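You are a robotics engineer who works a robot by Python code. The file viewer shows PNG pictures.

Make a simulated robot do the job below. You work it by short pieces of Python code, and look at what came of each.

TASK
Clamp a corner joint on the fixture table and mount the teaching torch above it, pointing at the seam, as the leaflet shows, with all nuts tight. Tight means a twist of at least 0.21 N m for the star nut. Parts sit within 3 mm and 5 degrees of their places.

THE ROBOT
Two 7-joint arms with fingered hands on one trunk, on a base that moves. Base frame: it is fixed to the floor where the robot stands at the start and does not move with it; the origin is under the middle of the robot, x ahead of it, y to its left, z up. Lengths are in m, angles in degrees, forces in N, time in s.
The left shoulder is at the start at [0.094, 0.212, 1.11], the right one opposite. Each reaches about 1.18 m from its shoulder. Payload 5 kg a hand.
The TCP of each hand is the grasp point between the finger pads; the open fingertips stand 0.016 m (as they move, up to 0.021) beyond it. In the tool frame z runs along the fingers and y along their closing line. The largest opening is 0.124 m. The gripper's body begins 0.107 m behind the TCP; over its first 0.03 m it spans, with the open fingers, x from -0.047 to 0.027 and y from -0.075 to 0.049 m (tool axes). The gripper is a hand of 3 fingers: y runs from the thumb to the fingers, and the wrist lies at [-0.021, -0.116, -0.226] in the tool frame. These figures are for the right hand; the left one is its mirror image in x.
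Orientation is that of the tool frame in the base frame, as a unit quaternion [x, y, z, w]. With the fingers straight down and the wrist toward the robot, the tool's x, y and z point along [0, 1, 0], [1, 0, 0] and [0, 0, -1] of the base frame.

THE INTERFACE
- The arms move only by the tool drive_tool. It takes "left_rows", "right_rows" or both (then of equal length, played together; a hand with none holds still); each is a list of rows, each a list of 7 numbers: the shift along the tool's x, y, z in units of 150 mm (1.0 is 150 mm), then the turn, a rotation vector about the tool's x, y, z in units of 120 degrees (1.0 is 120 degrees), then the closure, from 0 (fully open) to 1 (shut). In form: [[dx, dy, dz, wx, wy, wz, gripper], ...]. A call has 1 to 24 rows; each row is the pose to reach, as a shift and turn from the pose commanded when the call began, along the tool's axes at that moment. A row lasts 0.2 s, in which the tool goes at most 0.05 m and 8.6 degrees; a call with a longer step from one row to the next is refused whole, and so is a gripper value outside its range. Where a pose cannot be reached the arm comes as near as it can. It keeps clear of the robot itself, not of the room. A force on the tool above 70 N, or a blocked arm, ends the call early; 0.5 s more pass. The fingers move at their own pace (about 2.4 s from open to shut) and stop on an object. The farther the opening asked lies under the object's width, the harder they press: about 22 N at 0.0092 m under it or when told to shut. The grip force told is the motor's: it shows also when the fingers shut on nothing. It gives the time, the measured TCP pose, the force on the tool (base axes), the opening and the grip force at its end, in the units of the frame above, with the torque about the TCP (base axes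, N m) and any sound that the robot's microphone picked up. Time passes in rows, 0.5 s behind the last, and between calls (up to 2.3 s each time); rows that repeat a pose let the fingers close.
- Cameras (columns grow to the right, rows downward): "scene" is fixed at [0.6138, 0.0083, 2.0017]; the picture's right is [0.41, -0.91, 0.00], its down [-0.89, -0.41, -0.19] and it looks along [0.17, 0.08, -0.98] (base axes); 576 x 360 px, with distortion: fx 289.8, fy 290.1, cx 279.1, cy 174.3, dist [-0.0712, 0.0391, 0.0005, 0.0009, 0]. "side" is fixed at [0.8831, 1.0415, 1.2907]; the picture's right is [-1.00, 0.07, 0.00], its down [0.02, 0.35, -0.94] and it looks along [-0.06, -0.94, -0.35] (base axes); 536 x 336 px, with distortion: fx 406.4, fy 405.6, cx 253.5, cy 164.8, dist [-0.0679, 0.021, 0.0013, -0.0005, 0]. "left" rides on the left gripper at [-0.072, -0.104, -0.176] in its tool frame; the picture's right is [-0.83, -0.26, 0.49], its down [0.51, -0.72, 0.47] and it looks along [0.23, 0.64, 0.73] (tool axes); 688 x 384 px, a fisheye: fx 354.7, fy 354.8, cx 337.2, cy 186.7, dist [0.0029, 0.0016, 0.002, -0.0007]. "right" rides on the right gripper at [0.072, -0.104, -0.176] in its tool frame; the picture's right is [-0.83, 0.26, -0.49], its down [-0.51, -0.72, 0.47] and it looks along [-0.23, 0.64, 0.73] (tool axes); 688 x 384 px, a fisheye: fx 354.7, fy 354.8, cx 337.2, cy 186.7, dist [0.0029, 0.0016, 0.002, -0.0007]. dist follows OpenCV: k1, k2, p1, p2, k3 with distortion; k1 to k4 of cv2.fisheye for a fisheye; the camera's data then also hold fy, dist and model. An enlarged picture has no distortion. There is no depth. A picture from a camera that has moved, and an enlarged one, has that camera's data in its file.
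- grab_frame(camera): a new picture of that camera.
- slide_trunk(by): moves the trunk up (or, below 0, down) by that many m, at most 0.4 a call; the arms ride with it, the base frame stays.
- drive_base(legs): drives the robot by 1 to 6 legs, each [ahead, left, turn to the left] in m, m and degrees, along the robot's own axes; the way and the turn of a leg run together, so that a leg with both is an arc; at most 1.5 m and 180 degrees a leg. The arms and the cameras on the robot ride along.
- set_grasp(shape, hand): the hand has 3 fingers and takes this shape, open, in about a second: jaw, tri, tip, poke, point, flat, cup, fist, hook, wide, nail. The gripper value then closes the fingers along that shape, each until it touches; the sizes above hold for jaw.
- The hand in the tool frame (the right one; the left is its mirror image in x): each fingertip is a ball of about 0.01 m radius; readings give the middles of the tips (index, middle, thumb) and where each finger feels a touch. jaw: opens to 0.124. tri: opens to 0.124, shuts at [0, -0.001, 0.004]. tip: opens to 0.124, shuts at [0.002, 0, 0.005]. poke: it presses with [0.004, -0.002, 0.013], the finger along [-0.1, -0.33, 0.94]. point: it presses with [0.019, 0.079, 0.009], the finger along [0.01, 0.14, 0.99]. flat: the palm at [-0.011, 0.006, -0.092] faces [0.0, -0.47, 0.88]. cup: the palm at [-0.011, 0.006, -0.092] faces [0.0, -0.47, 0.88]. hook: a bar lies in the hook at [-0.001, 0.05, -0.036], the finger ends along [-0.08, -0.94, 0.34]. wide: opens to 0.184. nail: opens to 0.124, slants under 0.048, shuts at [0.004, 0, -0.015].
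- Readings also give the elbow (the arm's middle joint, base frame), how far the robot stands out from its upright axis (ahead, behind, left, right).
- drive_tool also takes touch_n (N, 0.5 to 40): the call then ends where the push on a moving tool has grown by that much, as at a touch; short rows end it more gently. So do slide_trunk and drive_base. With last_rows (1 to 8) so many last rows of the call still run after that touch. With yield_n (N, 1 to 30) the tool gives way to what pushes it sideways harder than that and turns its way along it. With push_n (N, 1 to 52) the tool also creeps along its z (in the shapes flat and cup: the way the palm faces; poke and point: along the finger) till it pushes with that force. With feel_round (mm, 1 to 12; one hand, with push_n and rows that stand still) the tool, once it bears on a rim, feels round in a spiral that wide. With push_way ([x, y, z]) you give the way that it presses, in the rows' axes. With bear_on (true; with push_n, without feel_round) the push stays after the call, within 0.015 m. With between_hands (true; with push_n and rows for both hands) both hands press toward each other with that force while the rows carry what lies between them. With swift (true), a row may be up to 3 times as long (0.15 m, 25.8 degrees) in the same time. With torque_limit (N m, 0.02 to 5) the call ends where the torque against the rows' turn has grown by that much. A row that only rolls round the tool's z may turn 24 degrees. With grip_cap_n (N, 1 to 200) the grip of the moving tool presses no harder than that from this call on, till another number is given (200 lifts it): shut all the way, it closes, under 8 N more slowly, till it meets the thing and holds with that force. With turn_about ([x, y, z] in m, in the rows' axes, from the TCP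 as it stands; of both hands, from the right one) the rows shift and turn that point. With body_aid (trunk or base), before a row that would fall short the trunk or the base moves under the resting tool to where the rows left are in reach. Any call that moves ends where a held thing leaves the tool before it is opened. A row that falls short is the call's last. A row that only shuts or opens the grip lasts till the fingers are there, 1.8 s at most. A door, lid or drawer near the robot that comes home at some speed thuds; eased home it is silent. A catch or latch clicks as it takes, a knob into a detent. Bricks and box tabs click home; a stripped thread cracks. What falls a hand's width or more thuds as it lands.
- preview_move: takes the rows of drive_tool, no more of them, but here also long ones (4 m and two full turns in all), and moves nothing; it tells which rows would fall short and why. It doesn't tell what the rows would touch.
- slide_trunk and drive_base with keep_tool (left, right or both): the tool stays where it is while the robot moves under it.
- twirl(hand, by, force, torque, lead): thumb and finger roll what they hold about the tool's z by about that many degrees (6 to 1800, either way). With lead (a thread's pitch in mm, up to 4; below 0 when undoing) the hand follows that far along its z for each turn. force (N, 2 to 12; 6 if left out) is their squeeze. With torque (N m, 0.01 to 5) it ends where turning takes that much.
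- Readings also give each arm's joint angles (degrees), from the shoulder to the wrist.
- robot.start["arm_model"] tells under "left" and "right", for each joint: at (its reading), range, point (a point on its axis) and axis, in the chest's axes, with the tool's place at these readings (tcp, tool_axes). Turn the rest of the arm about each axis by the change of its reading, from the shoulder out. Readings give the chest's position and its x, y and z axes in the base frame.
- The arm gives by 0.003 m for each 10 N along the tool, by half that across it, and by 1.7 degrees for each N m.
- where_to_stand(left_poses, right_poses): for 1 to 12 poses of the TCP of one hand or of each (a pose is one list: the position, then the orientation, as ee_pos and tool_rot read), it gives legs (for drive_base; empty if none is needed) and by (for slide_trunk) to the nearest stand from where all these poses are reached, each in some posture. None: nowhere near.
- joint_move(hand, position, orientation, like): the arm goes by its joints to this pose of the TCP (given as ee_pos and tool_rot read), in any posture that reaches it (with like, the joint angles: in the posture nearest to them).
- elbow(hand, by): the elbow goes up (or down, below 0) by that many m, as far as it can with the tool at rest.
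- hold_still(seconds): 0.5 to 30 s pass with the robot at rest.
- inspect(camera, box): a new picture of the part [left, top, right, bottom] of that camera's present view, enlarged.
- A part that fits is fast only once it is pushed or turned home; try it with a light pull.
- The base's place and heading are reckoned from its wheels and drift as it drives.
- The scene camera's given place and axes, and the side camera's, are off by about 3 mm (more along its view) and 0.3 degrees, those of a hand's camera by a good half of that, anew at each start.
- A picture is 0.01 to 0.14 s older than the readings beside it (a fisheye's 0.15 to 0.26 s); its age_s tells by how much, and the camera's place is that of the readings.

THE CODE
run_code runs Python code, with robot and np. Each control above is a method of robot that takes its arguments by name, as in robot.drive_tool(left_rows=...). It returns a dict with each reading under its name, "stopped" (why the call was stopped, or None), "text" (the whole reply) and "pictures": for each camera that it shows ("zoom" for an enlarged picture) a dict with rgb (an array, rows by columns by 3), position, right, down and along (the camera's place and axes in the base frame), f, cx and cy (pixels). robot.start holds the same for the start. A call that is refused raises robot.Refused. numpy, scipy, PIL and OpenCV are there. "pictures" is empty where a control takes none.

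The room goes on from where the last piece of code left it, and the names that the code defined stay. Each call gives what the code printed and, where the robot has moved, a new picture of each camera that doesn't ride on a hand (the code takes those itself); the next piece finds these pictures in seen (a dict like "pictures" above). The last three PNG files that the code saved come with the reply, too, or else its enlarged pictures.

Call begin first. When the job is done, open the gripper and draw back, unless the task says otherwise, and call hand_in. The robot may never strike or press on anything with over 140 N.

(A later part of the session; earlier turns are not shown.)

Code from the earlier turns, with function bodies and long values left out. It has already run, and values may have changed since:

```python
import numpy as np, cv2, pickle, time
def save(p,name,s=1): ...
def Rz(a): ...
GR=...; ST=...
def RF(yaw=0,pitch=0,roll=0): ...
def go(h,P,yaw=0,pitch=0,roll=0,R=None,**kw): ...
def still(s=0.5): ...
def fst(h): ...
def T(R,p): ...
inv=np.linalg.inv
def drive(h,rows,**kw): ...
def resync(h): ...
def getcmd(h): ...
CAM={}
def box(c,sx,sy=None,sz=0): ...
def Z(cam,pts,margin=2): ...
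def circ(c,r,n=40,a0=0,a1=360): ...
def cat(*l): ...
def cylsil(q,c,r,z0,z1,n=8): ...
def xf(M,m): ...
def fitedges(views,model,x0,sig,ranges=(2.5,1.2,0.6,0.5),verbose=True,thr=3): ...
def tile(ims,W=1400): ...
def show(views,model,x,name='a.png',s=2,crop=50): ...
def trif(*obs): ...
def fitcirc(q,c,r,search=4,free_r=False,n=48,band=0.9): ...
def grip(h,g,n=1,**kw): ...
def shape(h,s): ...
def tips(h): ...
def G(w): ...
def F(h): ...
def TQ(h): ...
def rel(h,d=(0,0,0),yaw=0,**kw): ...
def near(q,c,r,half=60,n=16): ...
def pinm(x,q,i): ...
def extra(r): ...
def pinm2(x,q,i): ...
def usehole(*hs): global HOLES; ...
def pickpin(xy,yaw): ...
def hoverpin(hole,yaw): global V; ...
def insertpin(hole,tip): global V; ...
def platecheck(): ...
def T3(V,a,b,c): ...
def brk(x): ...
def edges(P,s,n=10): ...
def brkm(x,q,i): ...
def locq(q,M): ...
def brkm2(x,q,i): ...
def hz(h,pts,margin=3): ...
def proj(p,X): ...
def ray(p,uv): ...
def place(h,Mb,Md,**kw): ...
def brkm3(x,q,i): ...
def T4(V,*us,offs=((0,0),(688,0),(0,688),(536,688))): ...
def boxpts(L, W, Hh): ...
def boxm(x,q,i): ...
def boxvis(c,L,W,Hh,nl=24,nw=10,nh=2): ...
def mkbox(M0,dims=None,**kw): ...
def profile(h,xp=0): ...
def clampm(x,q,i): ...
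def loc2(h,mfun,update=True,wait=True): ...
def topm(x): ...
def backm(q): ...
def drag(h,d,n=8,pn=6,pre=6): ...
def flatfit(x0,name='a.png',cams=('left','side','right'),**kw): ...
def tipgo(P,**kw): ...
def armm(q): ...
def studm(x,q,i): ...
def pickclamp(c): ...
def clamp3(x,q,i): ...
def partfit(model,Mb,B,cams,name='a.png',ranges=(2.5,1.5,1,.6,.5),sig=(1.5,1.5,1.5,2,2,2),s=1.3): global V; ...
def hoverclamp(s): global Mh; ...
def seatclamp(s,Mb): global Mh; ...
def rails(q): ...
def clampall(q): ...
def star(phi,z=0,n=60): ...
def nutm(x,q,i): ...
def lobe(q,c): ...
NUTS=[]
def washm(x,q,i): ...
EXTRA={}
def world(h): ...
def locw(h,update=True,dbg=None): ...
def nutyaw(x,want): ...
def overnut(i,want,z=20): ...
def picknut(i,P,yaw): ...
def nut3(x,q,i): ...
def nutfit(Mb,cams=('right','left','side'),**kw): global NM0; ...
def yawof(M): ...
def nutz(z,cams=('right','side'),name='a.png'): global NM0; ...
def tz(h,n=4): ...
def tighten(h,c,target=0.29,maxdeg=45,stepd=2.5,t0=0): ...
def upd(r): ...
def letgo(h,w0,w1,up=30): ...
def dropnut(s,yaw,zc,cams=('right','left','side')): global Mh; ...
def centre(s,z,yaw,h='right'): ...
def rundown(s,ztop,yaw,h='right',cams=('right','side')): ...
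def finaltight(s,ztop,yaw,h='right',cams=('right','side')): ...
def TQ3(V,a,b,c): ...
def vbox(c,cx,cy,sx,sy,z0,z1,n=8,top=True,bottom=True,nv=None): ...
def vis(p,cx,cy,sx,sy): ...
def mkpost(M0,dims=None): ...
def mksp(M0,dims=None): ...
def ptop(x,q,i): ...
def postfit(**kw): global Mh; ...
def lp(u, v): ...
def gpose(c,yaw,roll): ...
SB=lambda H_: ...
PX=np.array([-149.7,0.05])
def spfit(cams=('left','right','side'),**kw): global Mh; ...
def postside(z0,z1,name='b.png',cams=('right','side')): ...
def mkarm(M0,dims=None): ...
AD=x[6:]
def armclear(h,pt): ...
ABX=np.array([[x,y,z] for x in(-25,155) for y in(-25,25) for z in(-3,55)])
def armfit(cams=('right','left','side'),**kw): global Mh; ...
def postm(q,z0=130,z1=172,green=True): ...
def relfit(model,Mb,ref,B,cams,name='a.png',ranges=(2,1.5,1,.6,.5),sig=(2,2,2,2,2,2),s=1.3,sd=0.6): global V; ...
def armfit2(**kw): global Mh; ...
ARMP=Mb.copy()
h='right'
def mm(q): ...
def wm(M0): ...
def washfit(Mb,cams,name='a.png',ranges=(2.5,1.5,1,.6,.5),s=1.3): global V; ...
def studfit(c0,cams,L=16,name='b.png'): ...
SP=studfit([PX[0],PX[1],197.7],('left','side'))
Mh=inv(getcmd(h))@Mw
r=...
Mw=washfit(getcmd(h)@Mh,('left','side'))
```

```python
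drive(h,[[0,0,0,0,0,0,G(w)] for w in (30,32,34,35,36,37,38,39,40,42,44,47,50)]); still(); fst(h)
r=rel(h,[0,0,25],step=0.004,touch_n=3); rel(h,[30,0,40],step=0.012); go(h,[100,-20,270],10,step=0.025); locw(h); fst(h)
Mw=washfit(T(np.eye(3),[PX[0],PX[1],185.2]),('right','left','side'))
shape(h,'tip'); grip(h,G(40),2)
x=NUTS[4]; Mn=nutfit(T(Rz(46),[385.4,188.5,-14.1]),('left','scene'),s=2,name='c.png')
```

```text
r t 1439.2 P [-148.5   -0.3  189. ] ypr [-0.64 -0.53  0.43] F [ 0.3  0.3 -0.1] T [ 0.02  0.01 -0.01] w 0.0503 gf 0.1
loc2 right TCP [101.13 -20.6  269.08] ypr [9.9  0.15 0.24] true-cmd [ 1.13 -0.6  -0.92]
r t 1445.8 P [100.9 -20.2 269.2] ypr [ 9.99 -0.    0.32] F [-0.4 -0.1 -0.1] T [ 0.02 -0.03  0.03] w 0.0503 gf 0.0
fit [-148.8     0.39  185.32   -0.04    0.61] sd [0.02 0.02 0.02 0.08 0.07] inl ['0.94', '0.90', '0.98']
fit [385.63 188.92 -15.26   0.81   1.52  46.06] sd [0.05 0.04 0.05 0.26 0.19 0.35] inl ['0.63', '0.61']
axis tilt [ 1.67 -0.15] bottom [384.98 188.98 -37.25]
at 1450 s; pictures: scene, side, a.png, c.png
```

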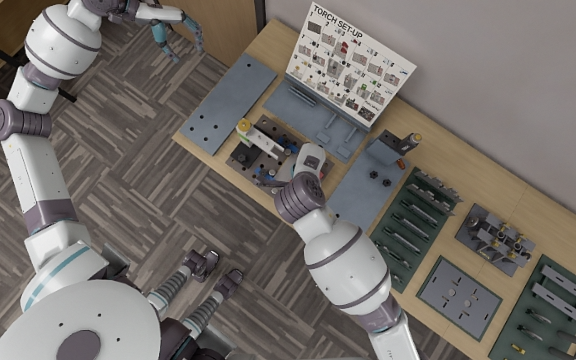

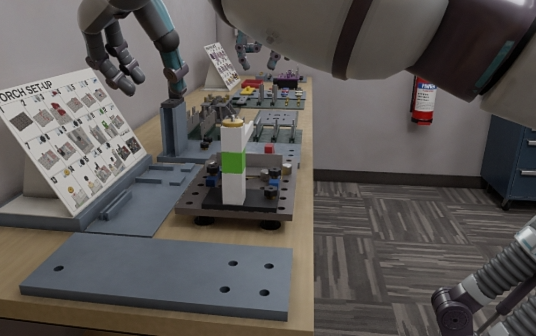

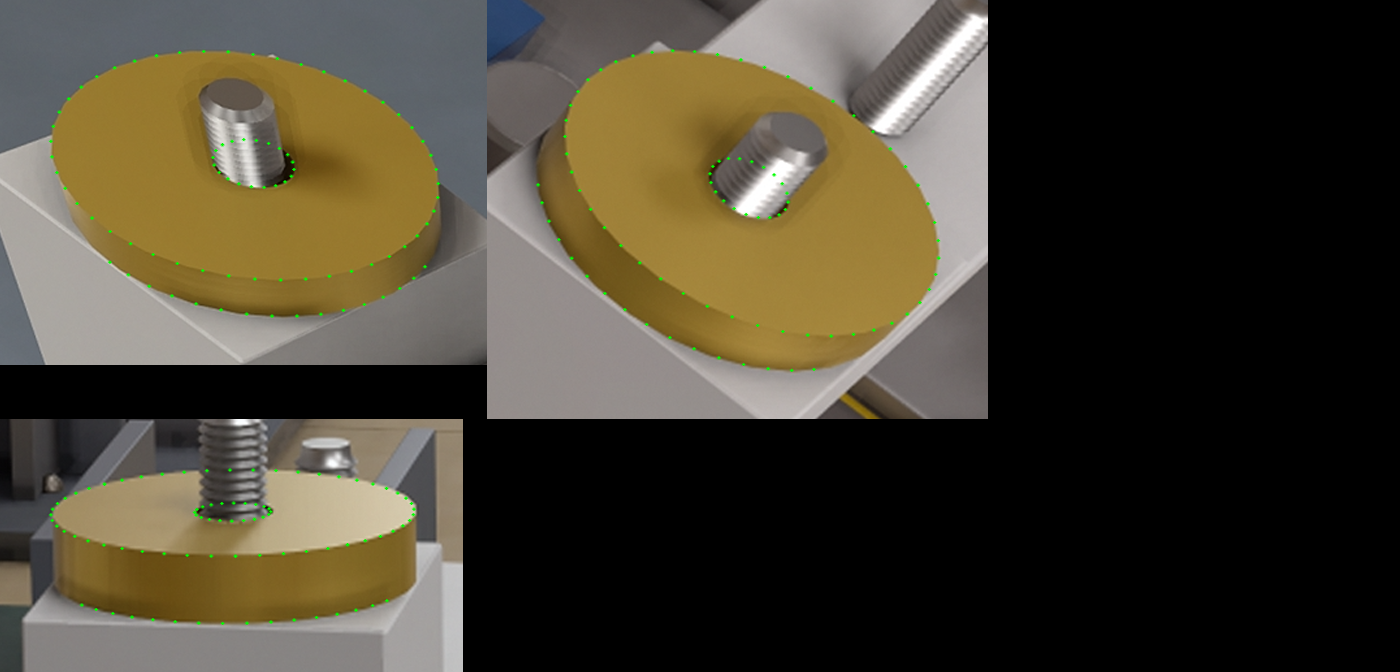

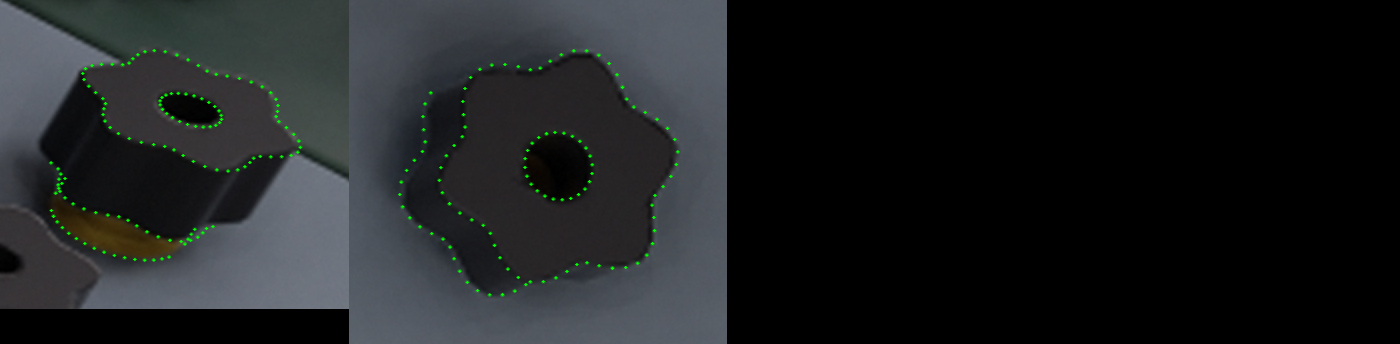

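```python
NUTS[4]=np.array([385.3,188.4,-14.1,46.0]); x=NUTS[4]
EXTRA['nut4']=xf(T(Rz(x[3]),x[:3]),cat(star(0),circ([0,0,0],4.45,24)))
yaw=nutyaw(x,0); P=np.r_[x[:2],0]-RF(yaw)@np.array([0.7,0,0]); print(yaw)
go(h,[360,100,130],yaw,step=0.025); locw(h)
go(h,P+[0,-40,50],yaw,step=0.015); r=go(h,P+[0,0,20],yaw,step=0.006,touch_n=3); fst(h); locw(h,update=False,dbg='b.png')
Mn=nutfit(T(Rz(x[3]),x[:3]),('right','left'),s=2)
```

```text
-14.0
loc2 right TCP [358.91  99.07 130.06] ypr [-13.98  -0.07   0.03] true-cmd [-1.09 -0.93  0.06]
r t 1457.8 P [384.7 189.7  20.4] ypr [-14.03  -0.22  -0.13] F [ 0.7 -0.2 -0.5] T [ 0.   -0.02 -0.01] w 0.042 gf 0.0
loc2 right TCP [385.49 188.7   20.4 ] ypr [-14.1   -0.15  -0.16] true-cmd [-0.49  0.47  0.4 ]
fit [386.3  188.81 -15.82   1.04   0.94  46.55] sd [0.05 0.04 0.06 0.25 0.2  0.32] inl ['0.75', '0.51']
axis tilt [ 1.24 -0.57] bottom [385.83 189.03 -37.81]
at 1458 s; pictures: scene, side, b.png, a.png
```

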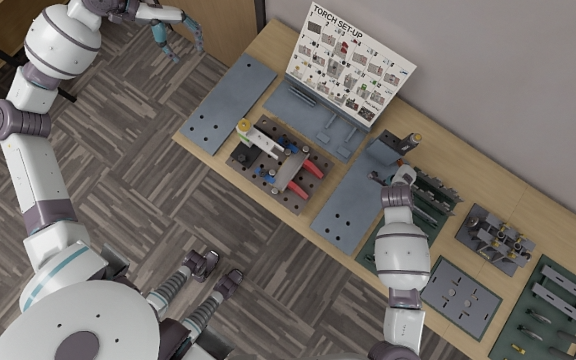

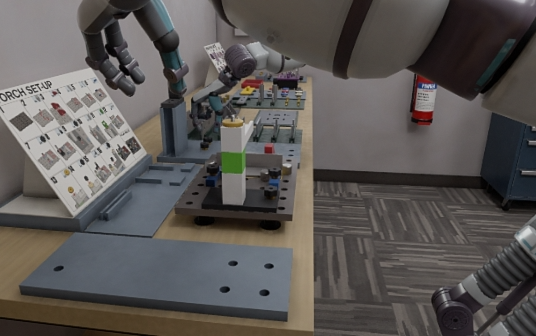

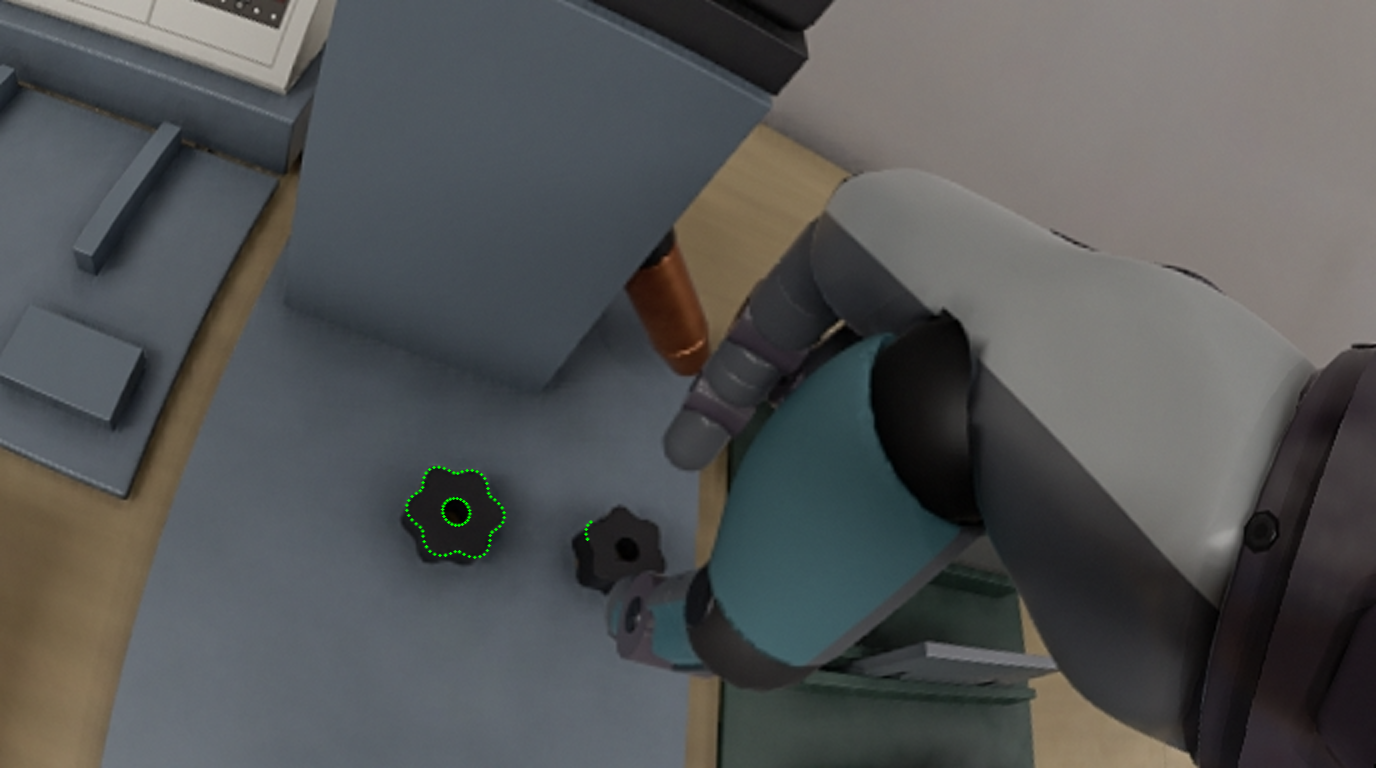

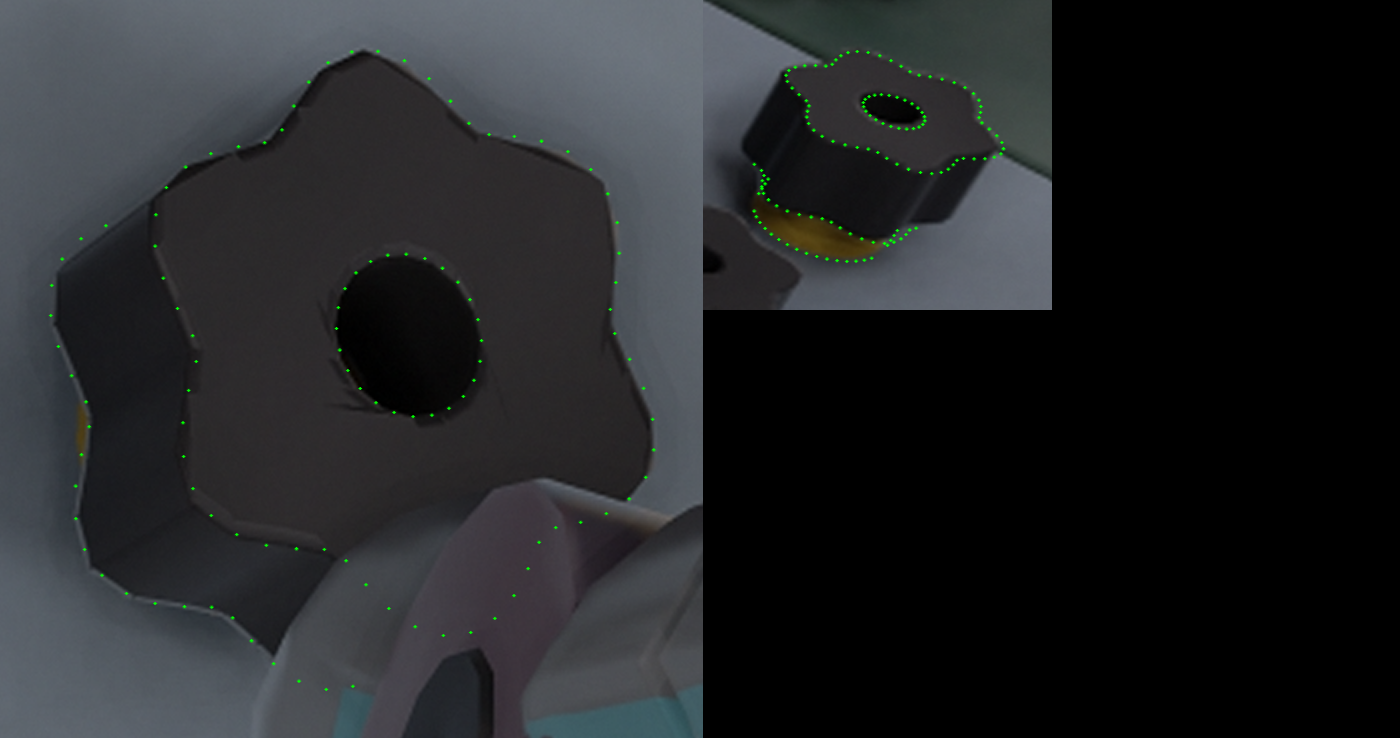

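```python
Mh=picknut(4,P,yaw)
if Mh is not None:
    go(h,[340,80,200],0,step=0.02); go(h,[100,0,280],10,step=0.025); locw(h)
    s=np.array([SP[0],SP[1],198.0]); yaw=10
    go(h,[s[0]+40,s[1],262],yaw,step=0.02); go(h,[s[0],s[1],232],yaw,step=0.008); fst(h); locw(h,dbg='b.png')
    Mb=nutfit(CAM[h][2]@Mh,('right','left','side'),s=2); Mh=inv(getcmd(h))@Mb
    print(ST['right_joint angles'])
```

```text
r t 1463.1 P [386.2 189.1 -17.2] ypr [-13.88  -0.06  -0.1 ] F [ 0.6  0.  -0.5] T [ 0.01 -0.02  0.01] w 0.0278 gf 12.1
[[0.0007, 0.0155, 0.0052], None, [0.0003, -0.0158, 0.0035]] [[2.0, 22.8, 5.8], [-12.3, -4.7, -70.4], [-0.2, -25.0, 3.4]]
r t 1466.2 P [386.8 189.4 123. ] ypr [-13.88  -0.22  -0.13] F [ 1.2 -0.1  0.2] T [ 0.   -0.01 -0.02] w 0.028 gf 12.2
loc2 right TCP [ 99.98   0.06 279.56] ypr [10.33 -0.08 -0.06] true-cmd [-0.02  0.06 -0.44]
r t 1477.2 P [-151.5    2.6  231.9] ypr [9.83 0.16 0.16] F [ 0.4  0.8 -0.7] T [ 0.01  0.03 -0.01] w 0.0279 gf 11.5
loc2 right TCP [-150.22    0.94  231.55] ypr [9.79 0.32 0.28] true-cmd [-0.47  0.75 -0.45]
fit [-150.05    1.6   232.85    1.1     4.5    66.88] sd [0.04 0.03 0.03 0.18 0.16 0.29] inl ['0.61', '0.49', '0.45']
axis tilt [4.12 1.48] bottom [-151.63    1.04  210.91]
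[133.8, 18.6, -93.5, 105.0, 69.1, -79.6, 80.0]
at 1478 s; pictures: scene, side, b.png, a.png
```

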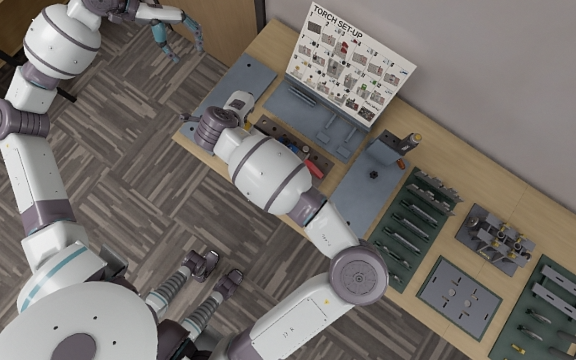

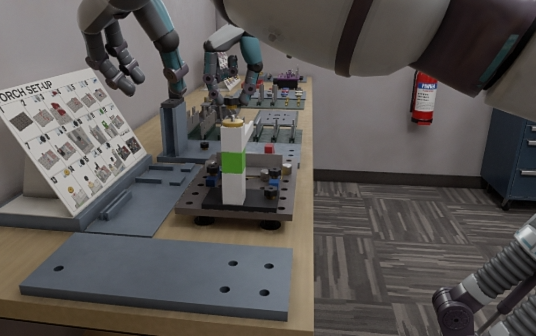

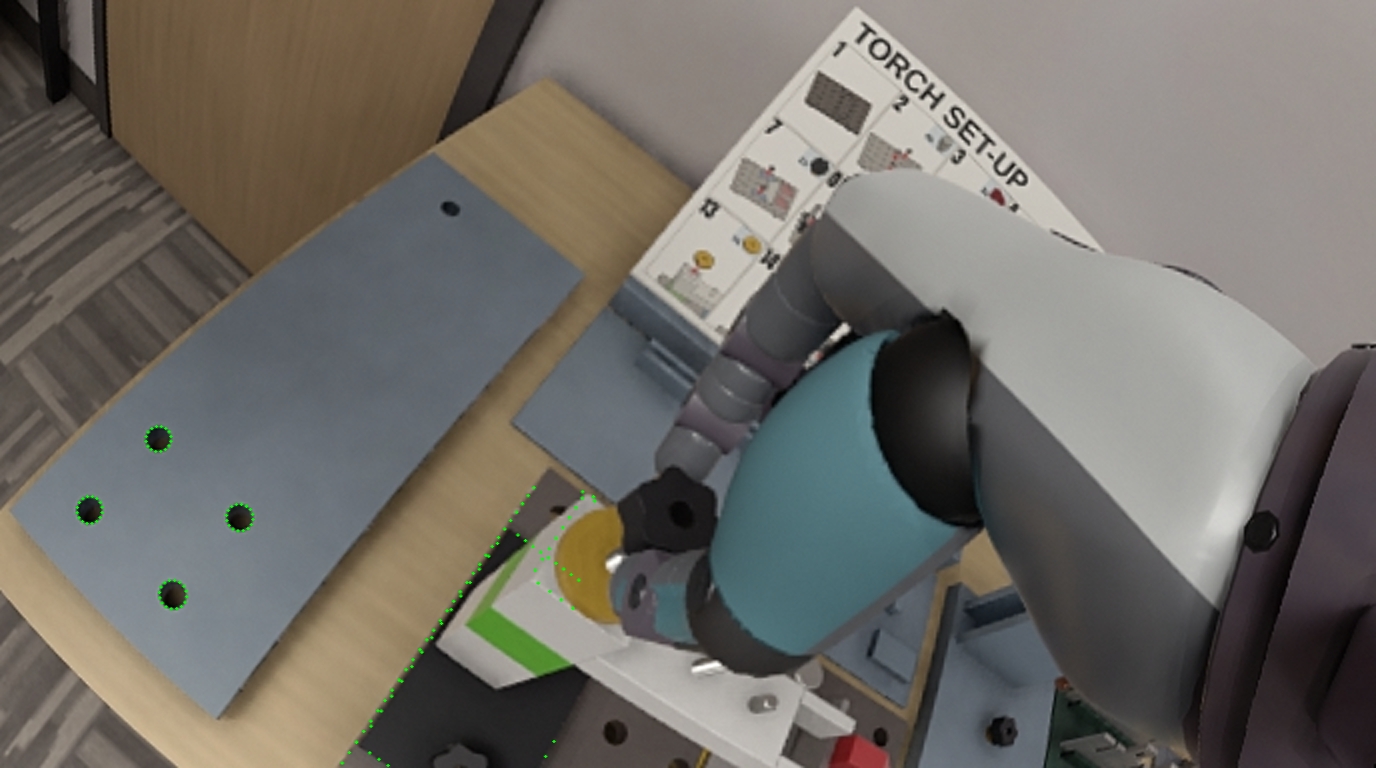

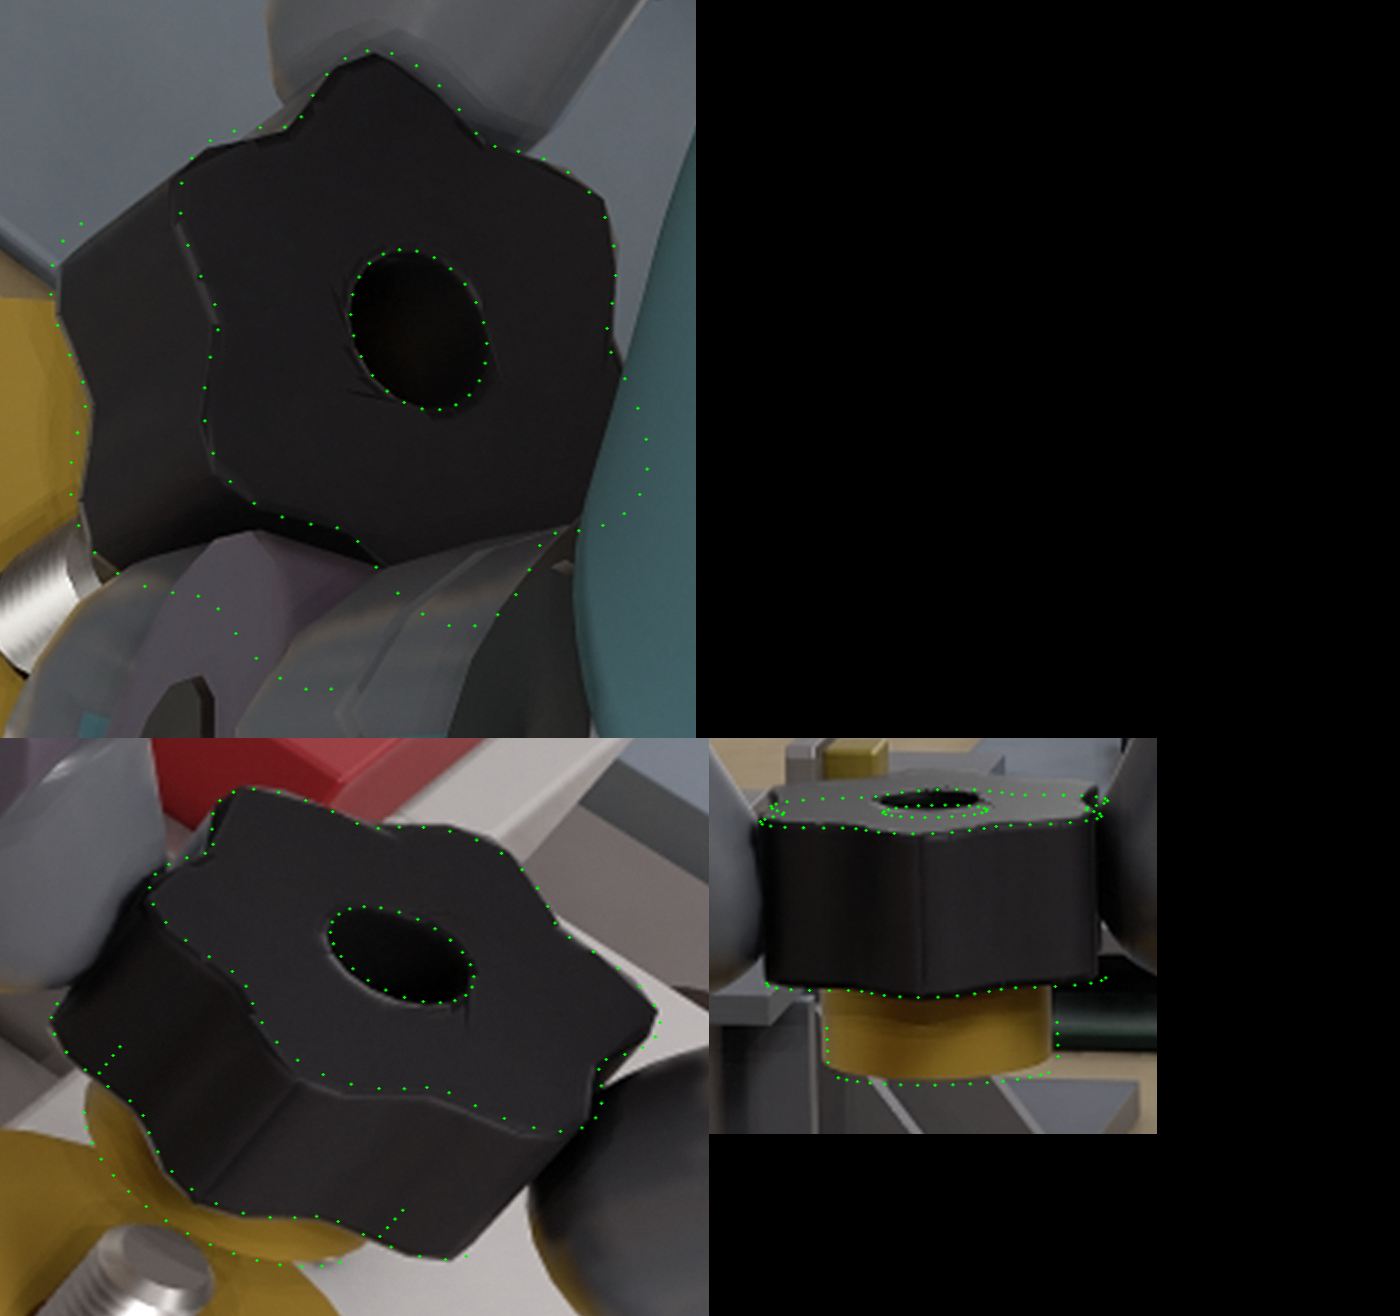

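```python
Mb=nutfit(T(Rz(yawof(Mb)),[-150.2,2,233.5]),('left','side'),s=2); Mh=inv(getcmd(h))@Mb
SP=studfit(SP,('left','side'),L=10)
```

```text
fit [-151.77    1.69  234.08    0.16    1.6    65.81] sd [0.06 0.03 0.03 0.13 0.12 0.32] inl ['0.64', '0.83']
axis tilt [1.35 0.69] bottom [-152.29    1.42  212.09]
fit [-150.11    0.43  198.1 ] sd [0.08 0.02 0.05] inl ['0.97', '0.65']
at 1478 s; pictures: a.png, b.png
```

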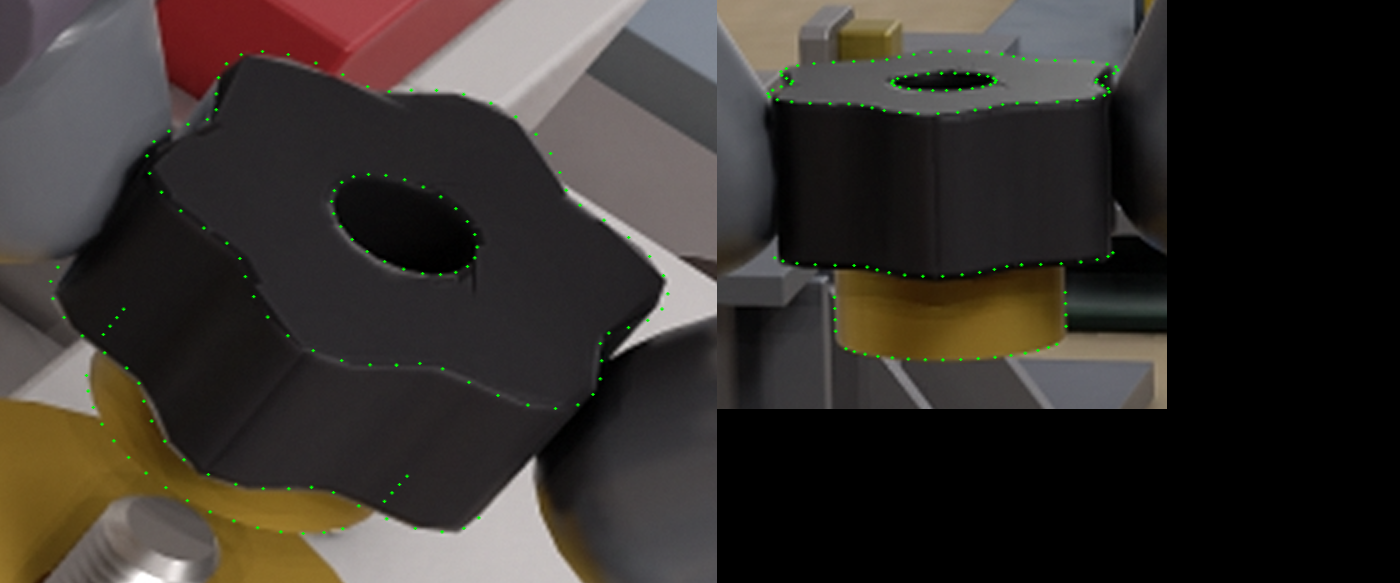

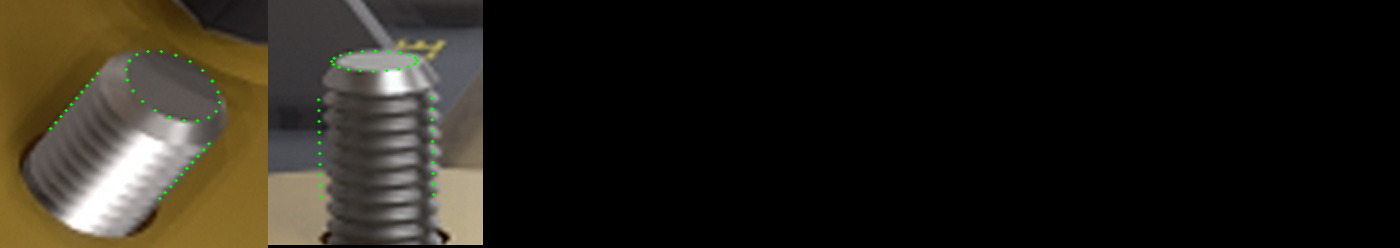

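```python
s=np.array([-149.75,0.12,198.0]); cams=('left','side')
place(h,Mb,T(Rz(yawof(Mb)),[s[0],s[1],s[2]+22+3.5]),step=0.002,astep=1); still()
Mb=nutfit(getcmd(h)@Mh,cams,s=2,ranges=(1.5,1.2,.8,.5)); Mh=inv(getcmd(h))@Mb
b=Mb[:3,3]-22*Mb[:3,2]; d=s[:2]-b[:2]; print('d',d)
if np.linalg.norm(d)<1.2:
    rel(h,[d[0],d[1],-0.7],step=0.001)
    r=rel(h,[0,0,-15],step=0.0007,touch_n=2.5); still(); fst(h)
    Mb=nutfit(getcmd(h)@Mh,cams,s=2,ranges=(2,1.2,.8,.5))
```

```text
fit [-148.81   -0.62  224.18   -0.23   -0.11   66.9 ] sd [0.07 0.04 0.03 0.15 0.12 0.36] inl ['0.59', '0.83']
axis tilt [-0.21  0.13] bottom [-148.73   -0.67  202.18]
d [-1.02   0.789]
at 1480 s; pictures: scene, side, a.png
```

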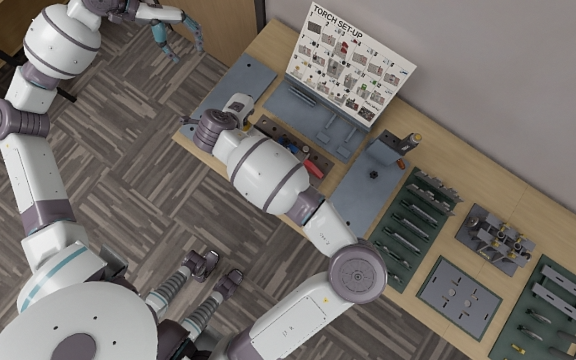

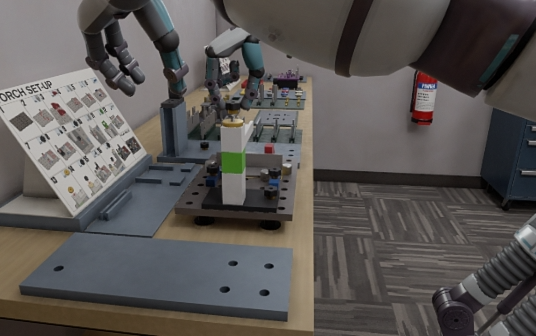

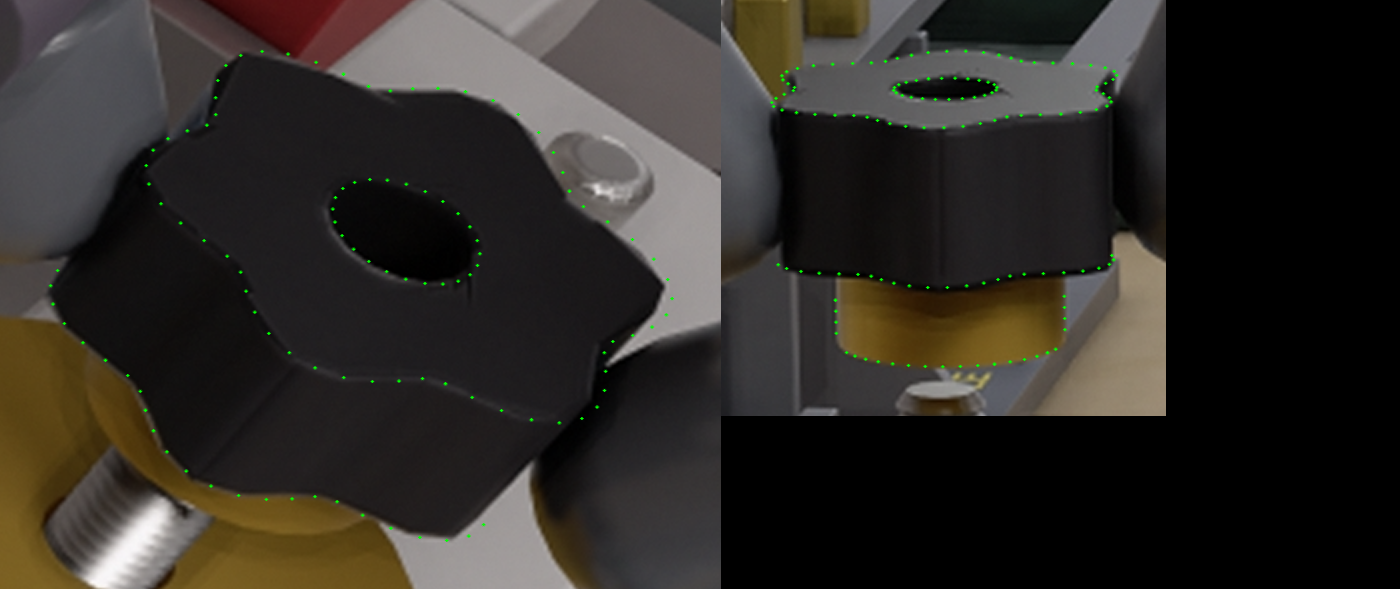

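```python
for k in range(3):
    rel(h,[d[0]*0.8,d[1]*0.8,-0.5],step=0.001); still()
    Mb=nutfit(getcmd(h)@Mh,cams,s=2,ranges=(1.5,1.2,.8,.5)); Mh=inv(getcmd(h))@Mb
    b=Mb[:3,3]-22*Mb[:3,2]; d=s[:2]-b[:2]; print('d',d)
    if np.linalg.norm(d)<0.6: break
if np.linalg.norm(d)<0.8:
    rel(h,[d[0],d[1],-0.7],step=0.001)
    r=rel(h,[0,0,-15],step=0.0007,touch_n=2.5); still(); fst(h)
    Mb=nutfit(getcmd(h)@Mh,cams,s=2,ranges=(2,1.2,.8,.5))
```

```text
fit [-149.22    0.49  223.2     0.22   -0.34   65.93] sd [0.06 0.03 0.03 0.15 0.13 0.28] inl ['0.58', '0.84']
axis tilt [-0.16 -0.35] bottom [-149.16    0.62  201.2 ]
d [-0.5934 -0.5047]
fit [-149.92   -0.07  223.15    0.05   -0.35   65.89] sd [0.06 0.03 0.03 0.13 0.11 0.27] inl ['0.56', '0.82']
axis tilt [-0.25 -0.22] bottom [-149.83    0.02  201.15]
d [0.0757 0.1044]
STOP stopped in row 19 (right hand): the force on the tool changed by as much as was asked; the commanded pose now lies on the row's line, as far along as the tool got
r t 1487.5 P [-149.6    0.4  208.1] ypr [ 9.83  0.42 -1.37] F [-0.5  0.9  0.5] T [-0.   -0.03 -0.02] w 0.029 gf 12.2
fit [-149.69    0.16  211.07    0.15    0.79   64.73] sd [0.06 0.03 0.03 0.13 0.11 0.31] inl ['0.66', '0.87']
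axis tilt [0.71 0.28] bottom [-149.96    0.06  189.08]
at 1488 s; pictures: scene, side, a.png
```

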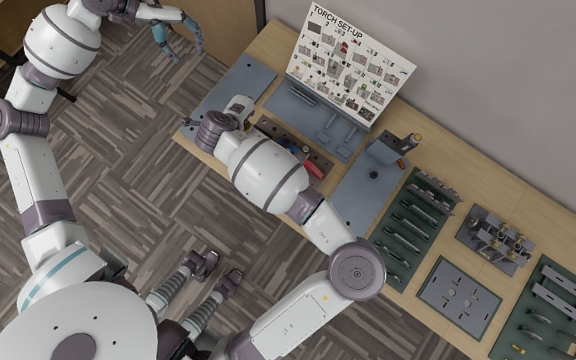

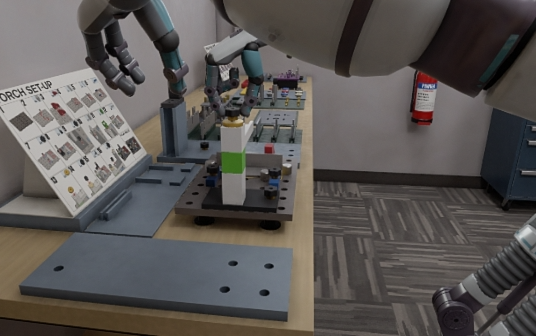

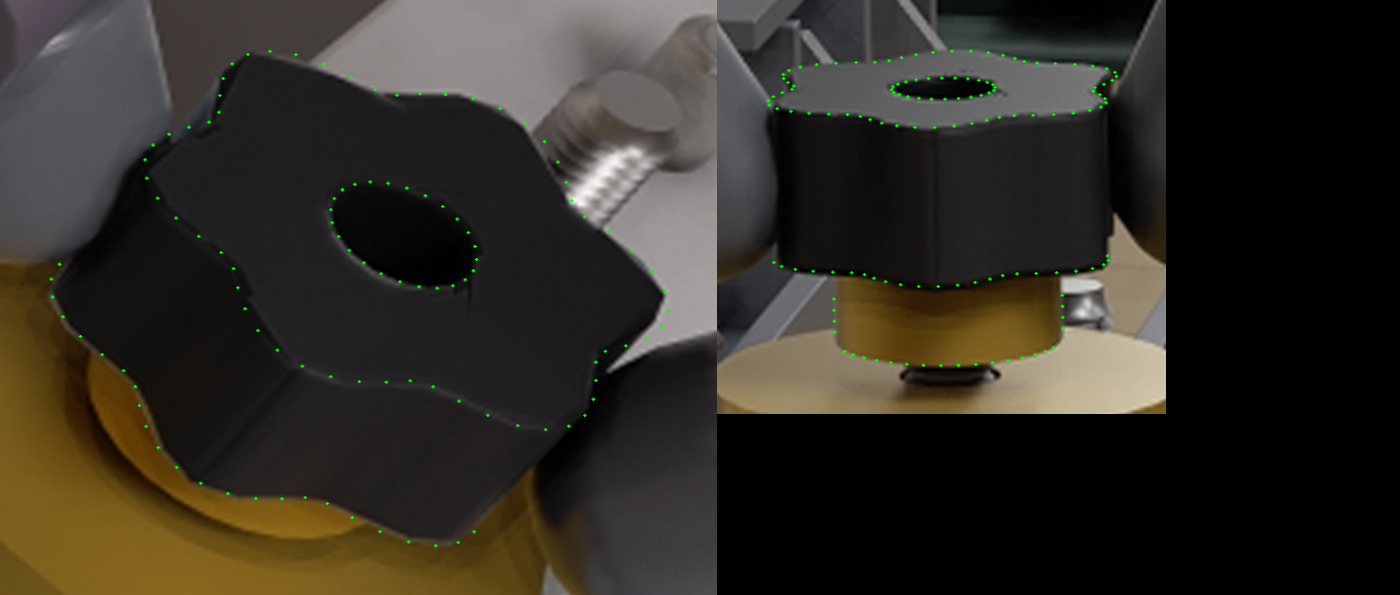

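```python
drive(h,[[0,0,0,0,0,0,G(w)] for w in (28,32,36,40,42)]); still(); resync(h); locw(h,update=False,dbg='b.png')
centre(s,211.0-2.0,yaw); fst(h)
r=upd(robot.twirl(hand=h,by=1000,force=6,torque=0.12,lead=1.5)); print(r['stopped'],extra(r)); fst(h)
GR[h]=G(ST[h+'_grip_width']*1000); resync(h); locw(h); x=nutz(207.2,cams)
```

```text
loc2 right TCP [-148.36   -0.63  208.47] ypr [ 9.8   0.65 -1.34] true-cmd [ 0.99 -0.99  0.43]
loc2 right TCP [-148.4    -0.24  208.78] ypr [9.89 0.   0.07] true-cmd [ 0.67 -1.09 -0.22]
r t 1492.2 P [-149.7    2.1  209.8] ypr [ 9.83 -0.24 -0.08] F [-0.8  0.5  0.4] T [ 0.02 -0.04  0.01] w 0.0428 gf 0.0
the twist at the wrist rose to the torque asked for {'fingers rolled': 903.0, 'strokes': 24}
r t 1556.4 P [-150.4    1.1  206.4] ypr [ 4.23 -0.04  0.65] F [-0.1 -0.9  0. ] T [ 0.   -0.02  0.01] w 0.0357 gf 0.1
loc2 right TCP [-150.05    0.56  206.52] ypr [4.16 0.05 0.55] true-cmd [ 0.36 -0.5   0.07]
fit [-149.92    0.16  207.09   51.85] sd [0.07 0.03 0.03 0.26] inl ['0.60', '0.89']
at 1557 s; pictures: scene, side, b.png, a.png
```

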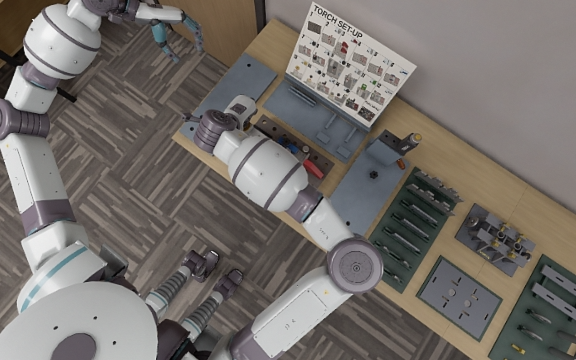

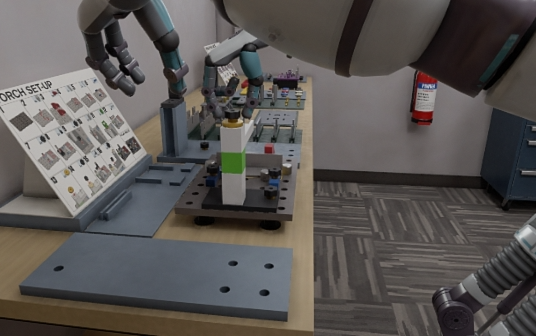

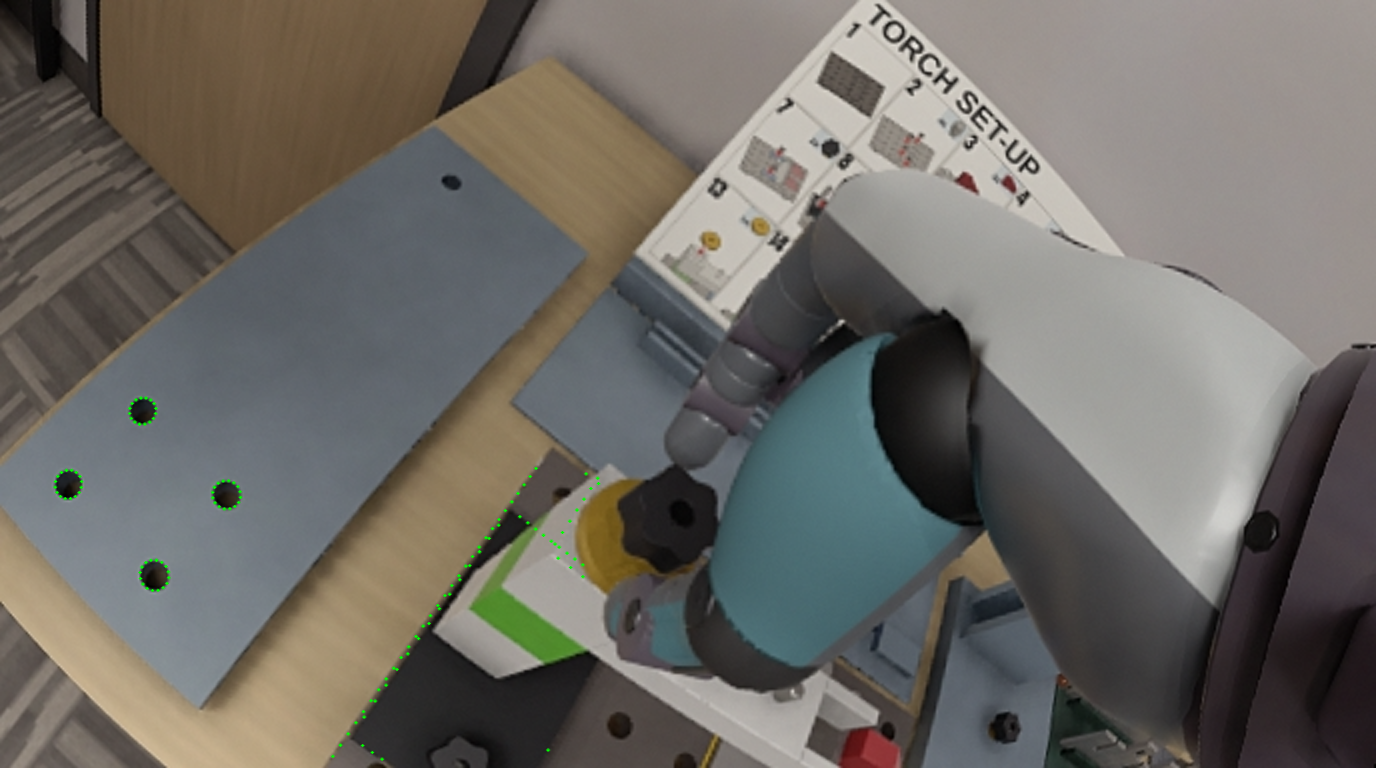

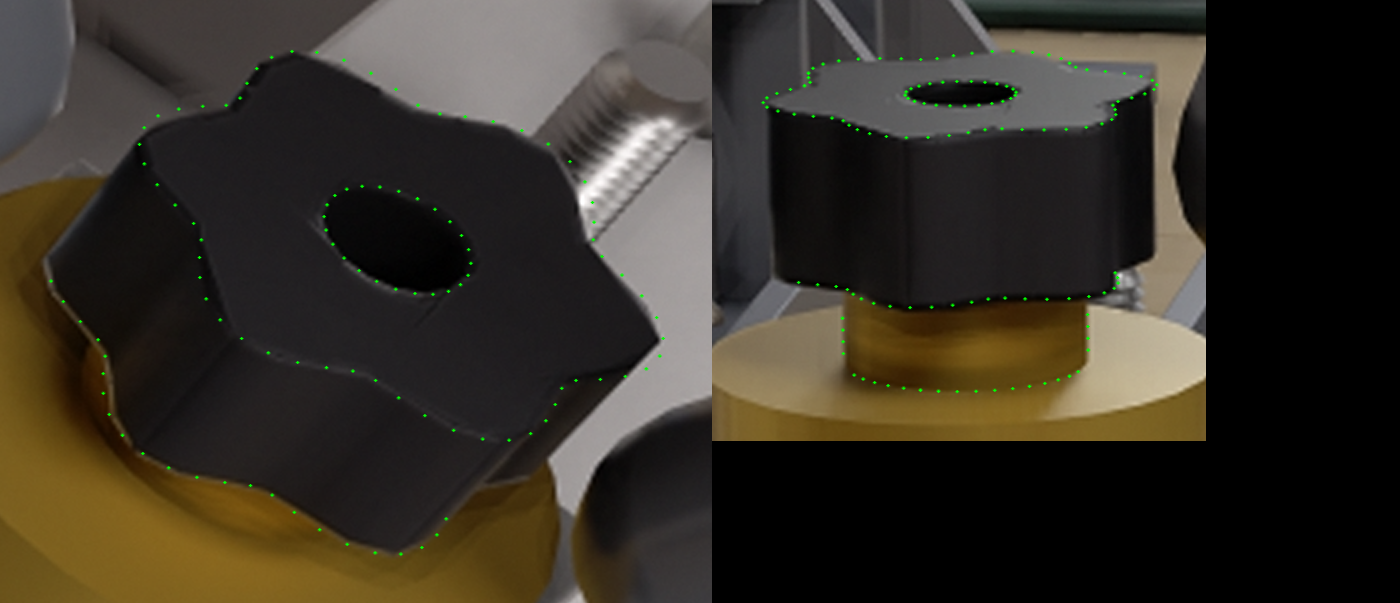

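```python
t=finaltight(s,207.1,15,cams=cams)
```

```text
loc2 right TCP [-149.09    1.19  203.7 ] ypr [14.81  0.36 -0.08] true-cmd [ 0.04  0.28 -1.4 ]
zero -0.009999999999999998
r t 1566.6 P [-149.1    2.6  203.5] ypr [15.01 -0.25 -0.23] F [-0.2 -1.   0.3] T [0.02 0.01 0.1 ] w 0.025 gf 22.2
[[0.0003, 0.014, 0.0052], None, [0.0025, -0.0168, 0.0029]]
turned 2.5 Tz 0.157 F [ 1.8 -1.   0.2] w 0.0254 22.1 
turned 5.0 Tz 0.263 F [ 0.3 -0.4  0.1] w 0.0255 21.7 
turned 6.25 Tz 0.247 F [2.4 1.  0.3] w 0.0255 21.3 
turned 7.5 Tz 0.247 F [ 2.1  0.5 -0.3] w 0.0249 22.4 
turned 8.75 Tz 0.253 F [ 2.6 -1.7 -0.3] w 0.0249 22.6 
turned 10.0 Tz 0.280 F [ 0.5 -1.1 -2.7] w 0.0248 22.0 
turned 11.25 Tz 0.257 F [ 2.2 -0.5 -2.6] w 0.0248 22.1 
turned 12.5 Tz 0.287 F [2.4 0.4 0.4] w 0.0248 21.9 
turned 13.75 Tz 0.283 F [ 1.1 -0.3  0. ] w 0.0248 22.2 
turned 15.0 Tz 0.280 F [ 0.8 -1.4  0. ] w 0.0248 21.9 
turned 16.25 Tz 0.297 F [ 2.1  0.1 -0.2] w 0.0248 21.6 
turned 17.5 Tz 0.283 F [ 0.4 -1.4  0.2] w 0.0248 22.3 
turned 18.75 Tz 0.120 F [ 0.7 -0.8 -0.2] w 0.0245 21.9 
turned 21.25 Tz 0.217 F [ 0.6 -0.5  0.4] w 0.0245 22.1 
turned 23.75 Tz 0.313 F [ 1.7 -0.4 -0. ] w 0.025 22.0 
FINAL 0.31333333333333335
loc2 right TCP [-147.86    0.07  206.36] ypr [-8.2  -0.44 -0.31] true-cmd [ 1.01 -0.52  1.26]
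fit [-149.86    0.05  206.92   32.19] sd [0.06 0.03 0.03 0.41] inl ['0.52', '0.82']
at 1607 s; pictures: scene, side, a.png
```

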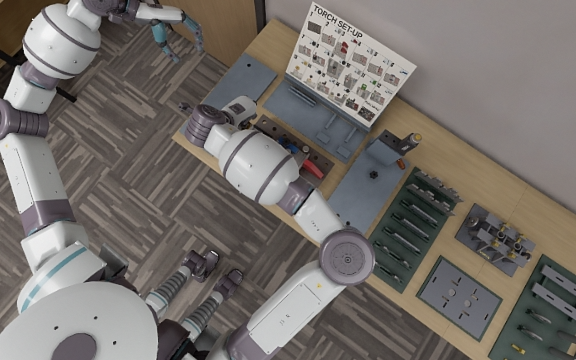

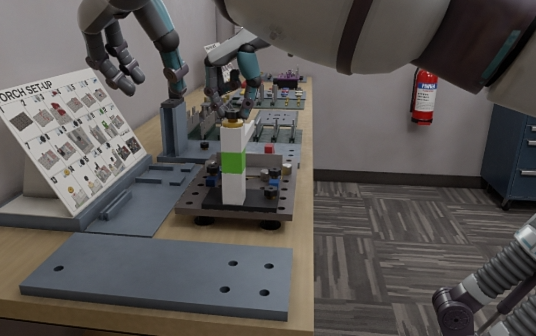

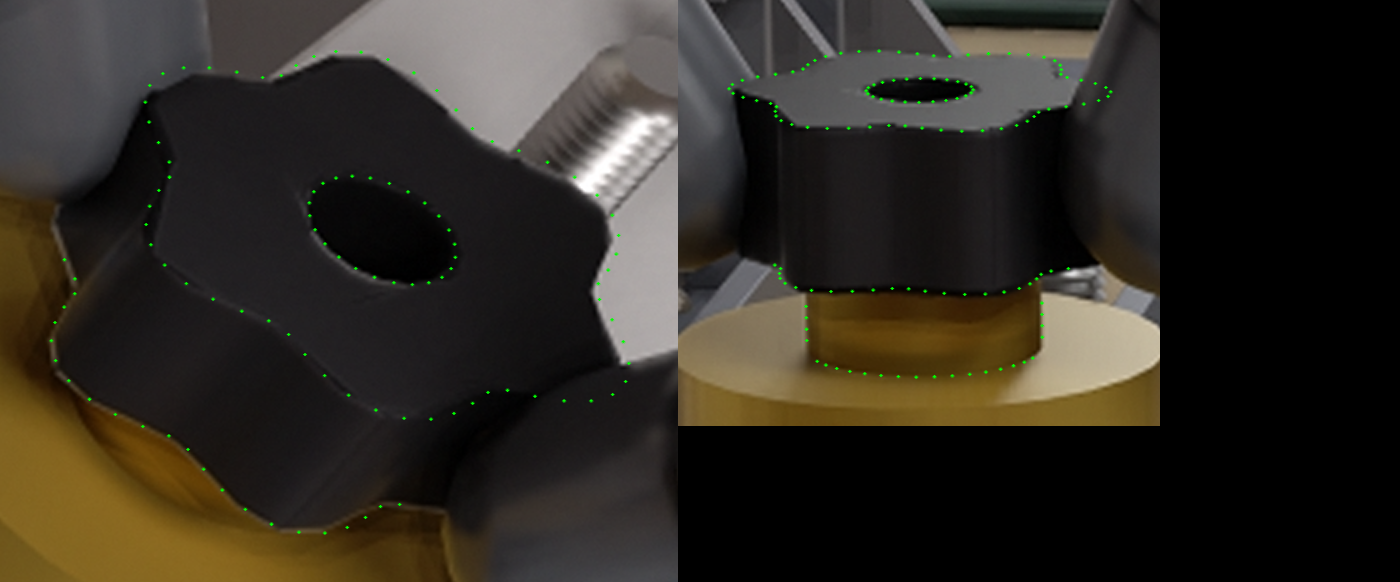

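```python
print([round(tz(h,4)+0.01,3) for k in range(3)])
save(Z('side',box([-160,0,150],25,25,45)),'b.png',3)
Mb=partfit(mkarm(ARMP,AD),ARMP,ABX,('left','side'),s=1.3,sig=(2,2,2,2,2,2))
```

```text
[0.32, 0.295, 0.255]
fit [-150.55    0.15  127.47   -0.29    0.06   -1.05] sd [0.1  0.04 0.08 0.06 0.05 0.03] inl ['0.48', '0.51']
at 1613 s; pictures: scene, side, b.png, a.png
```

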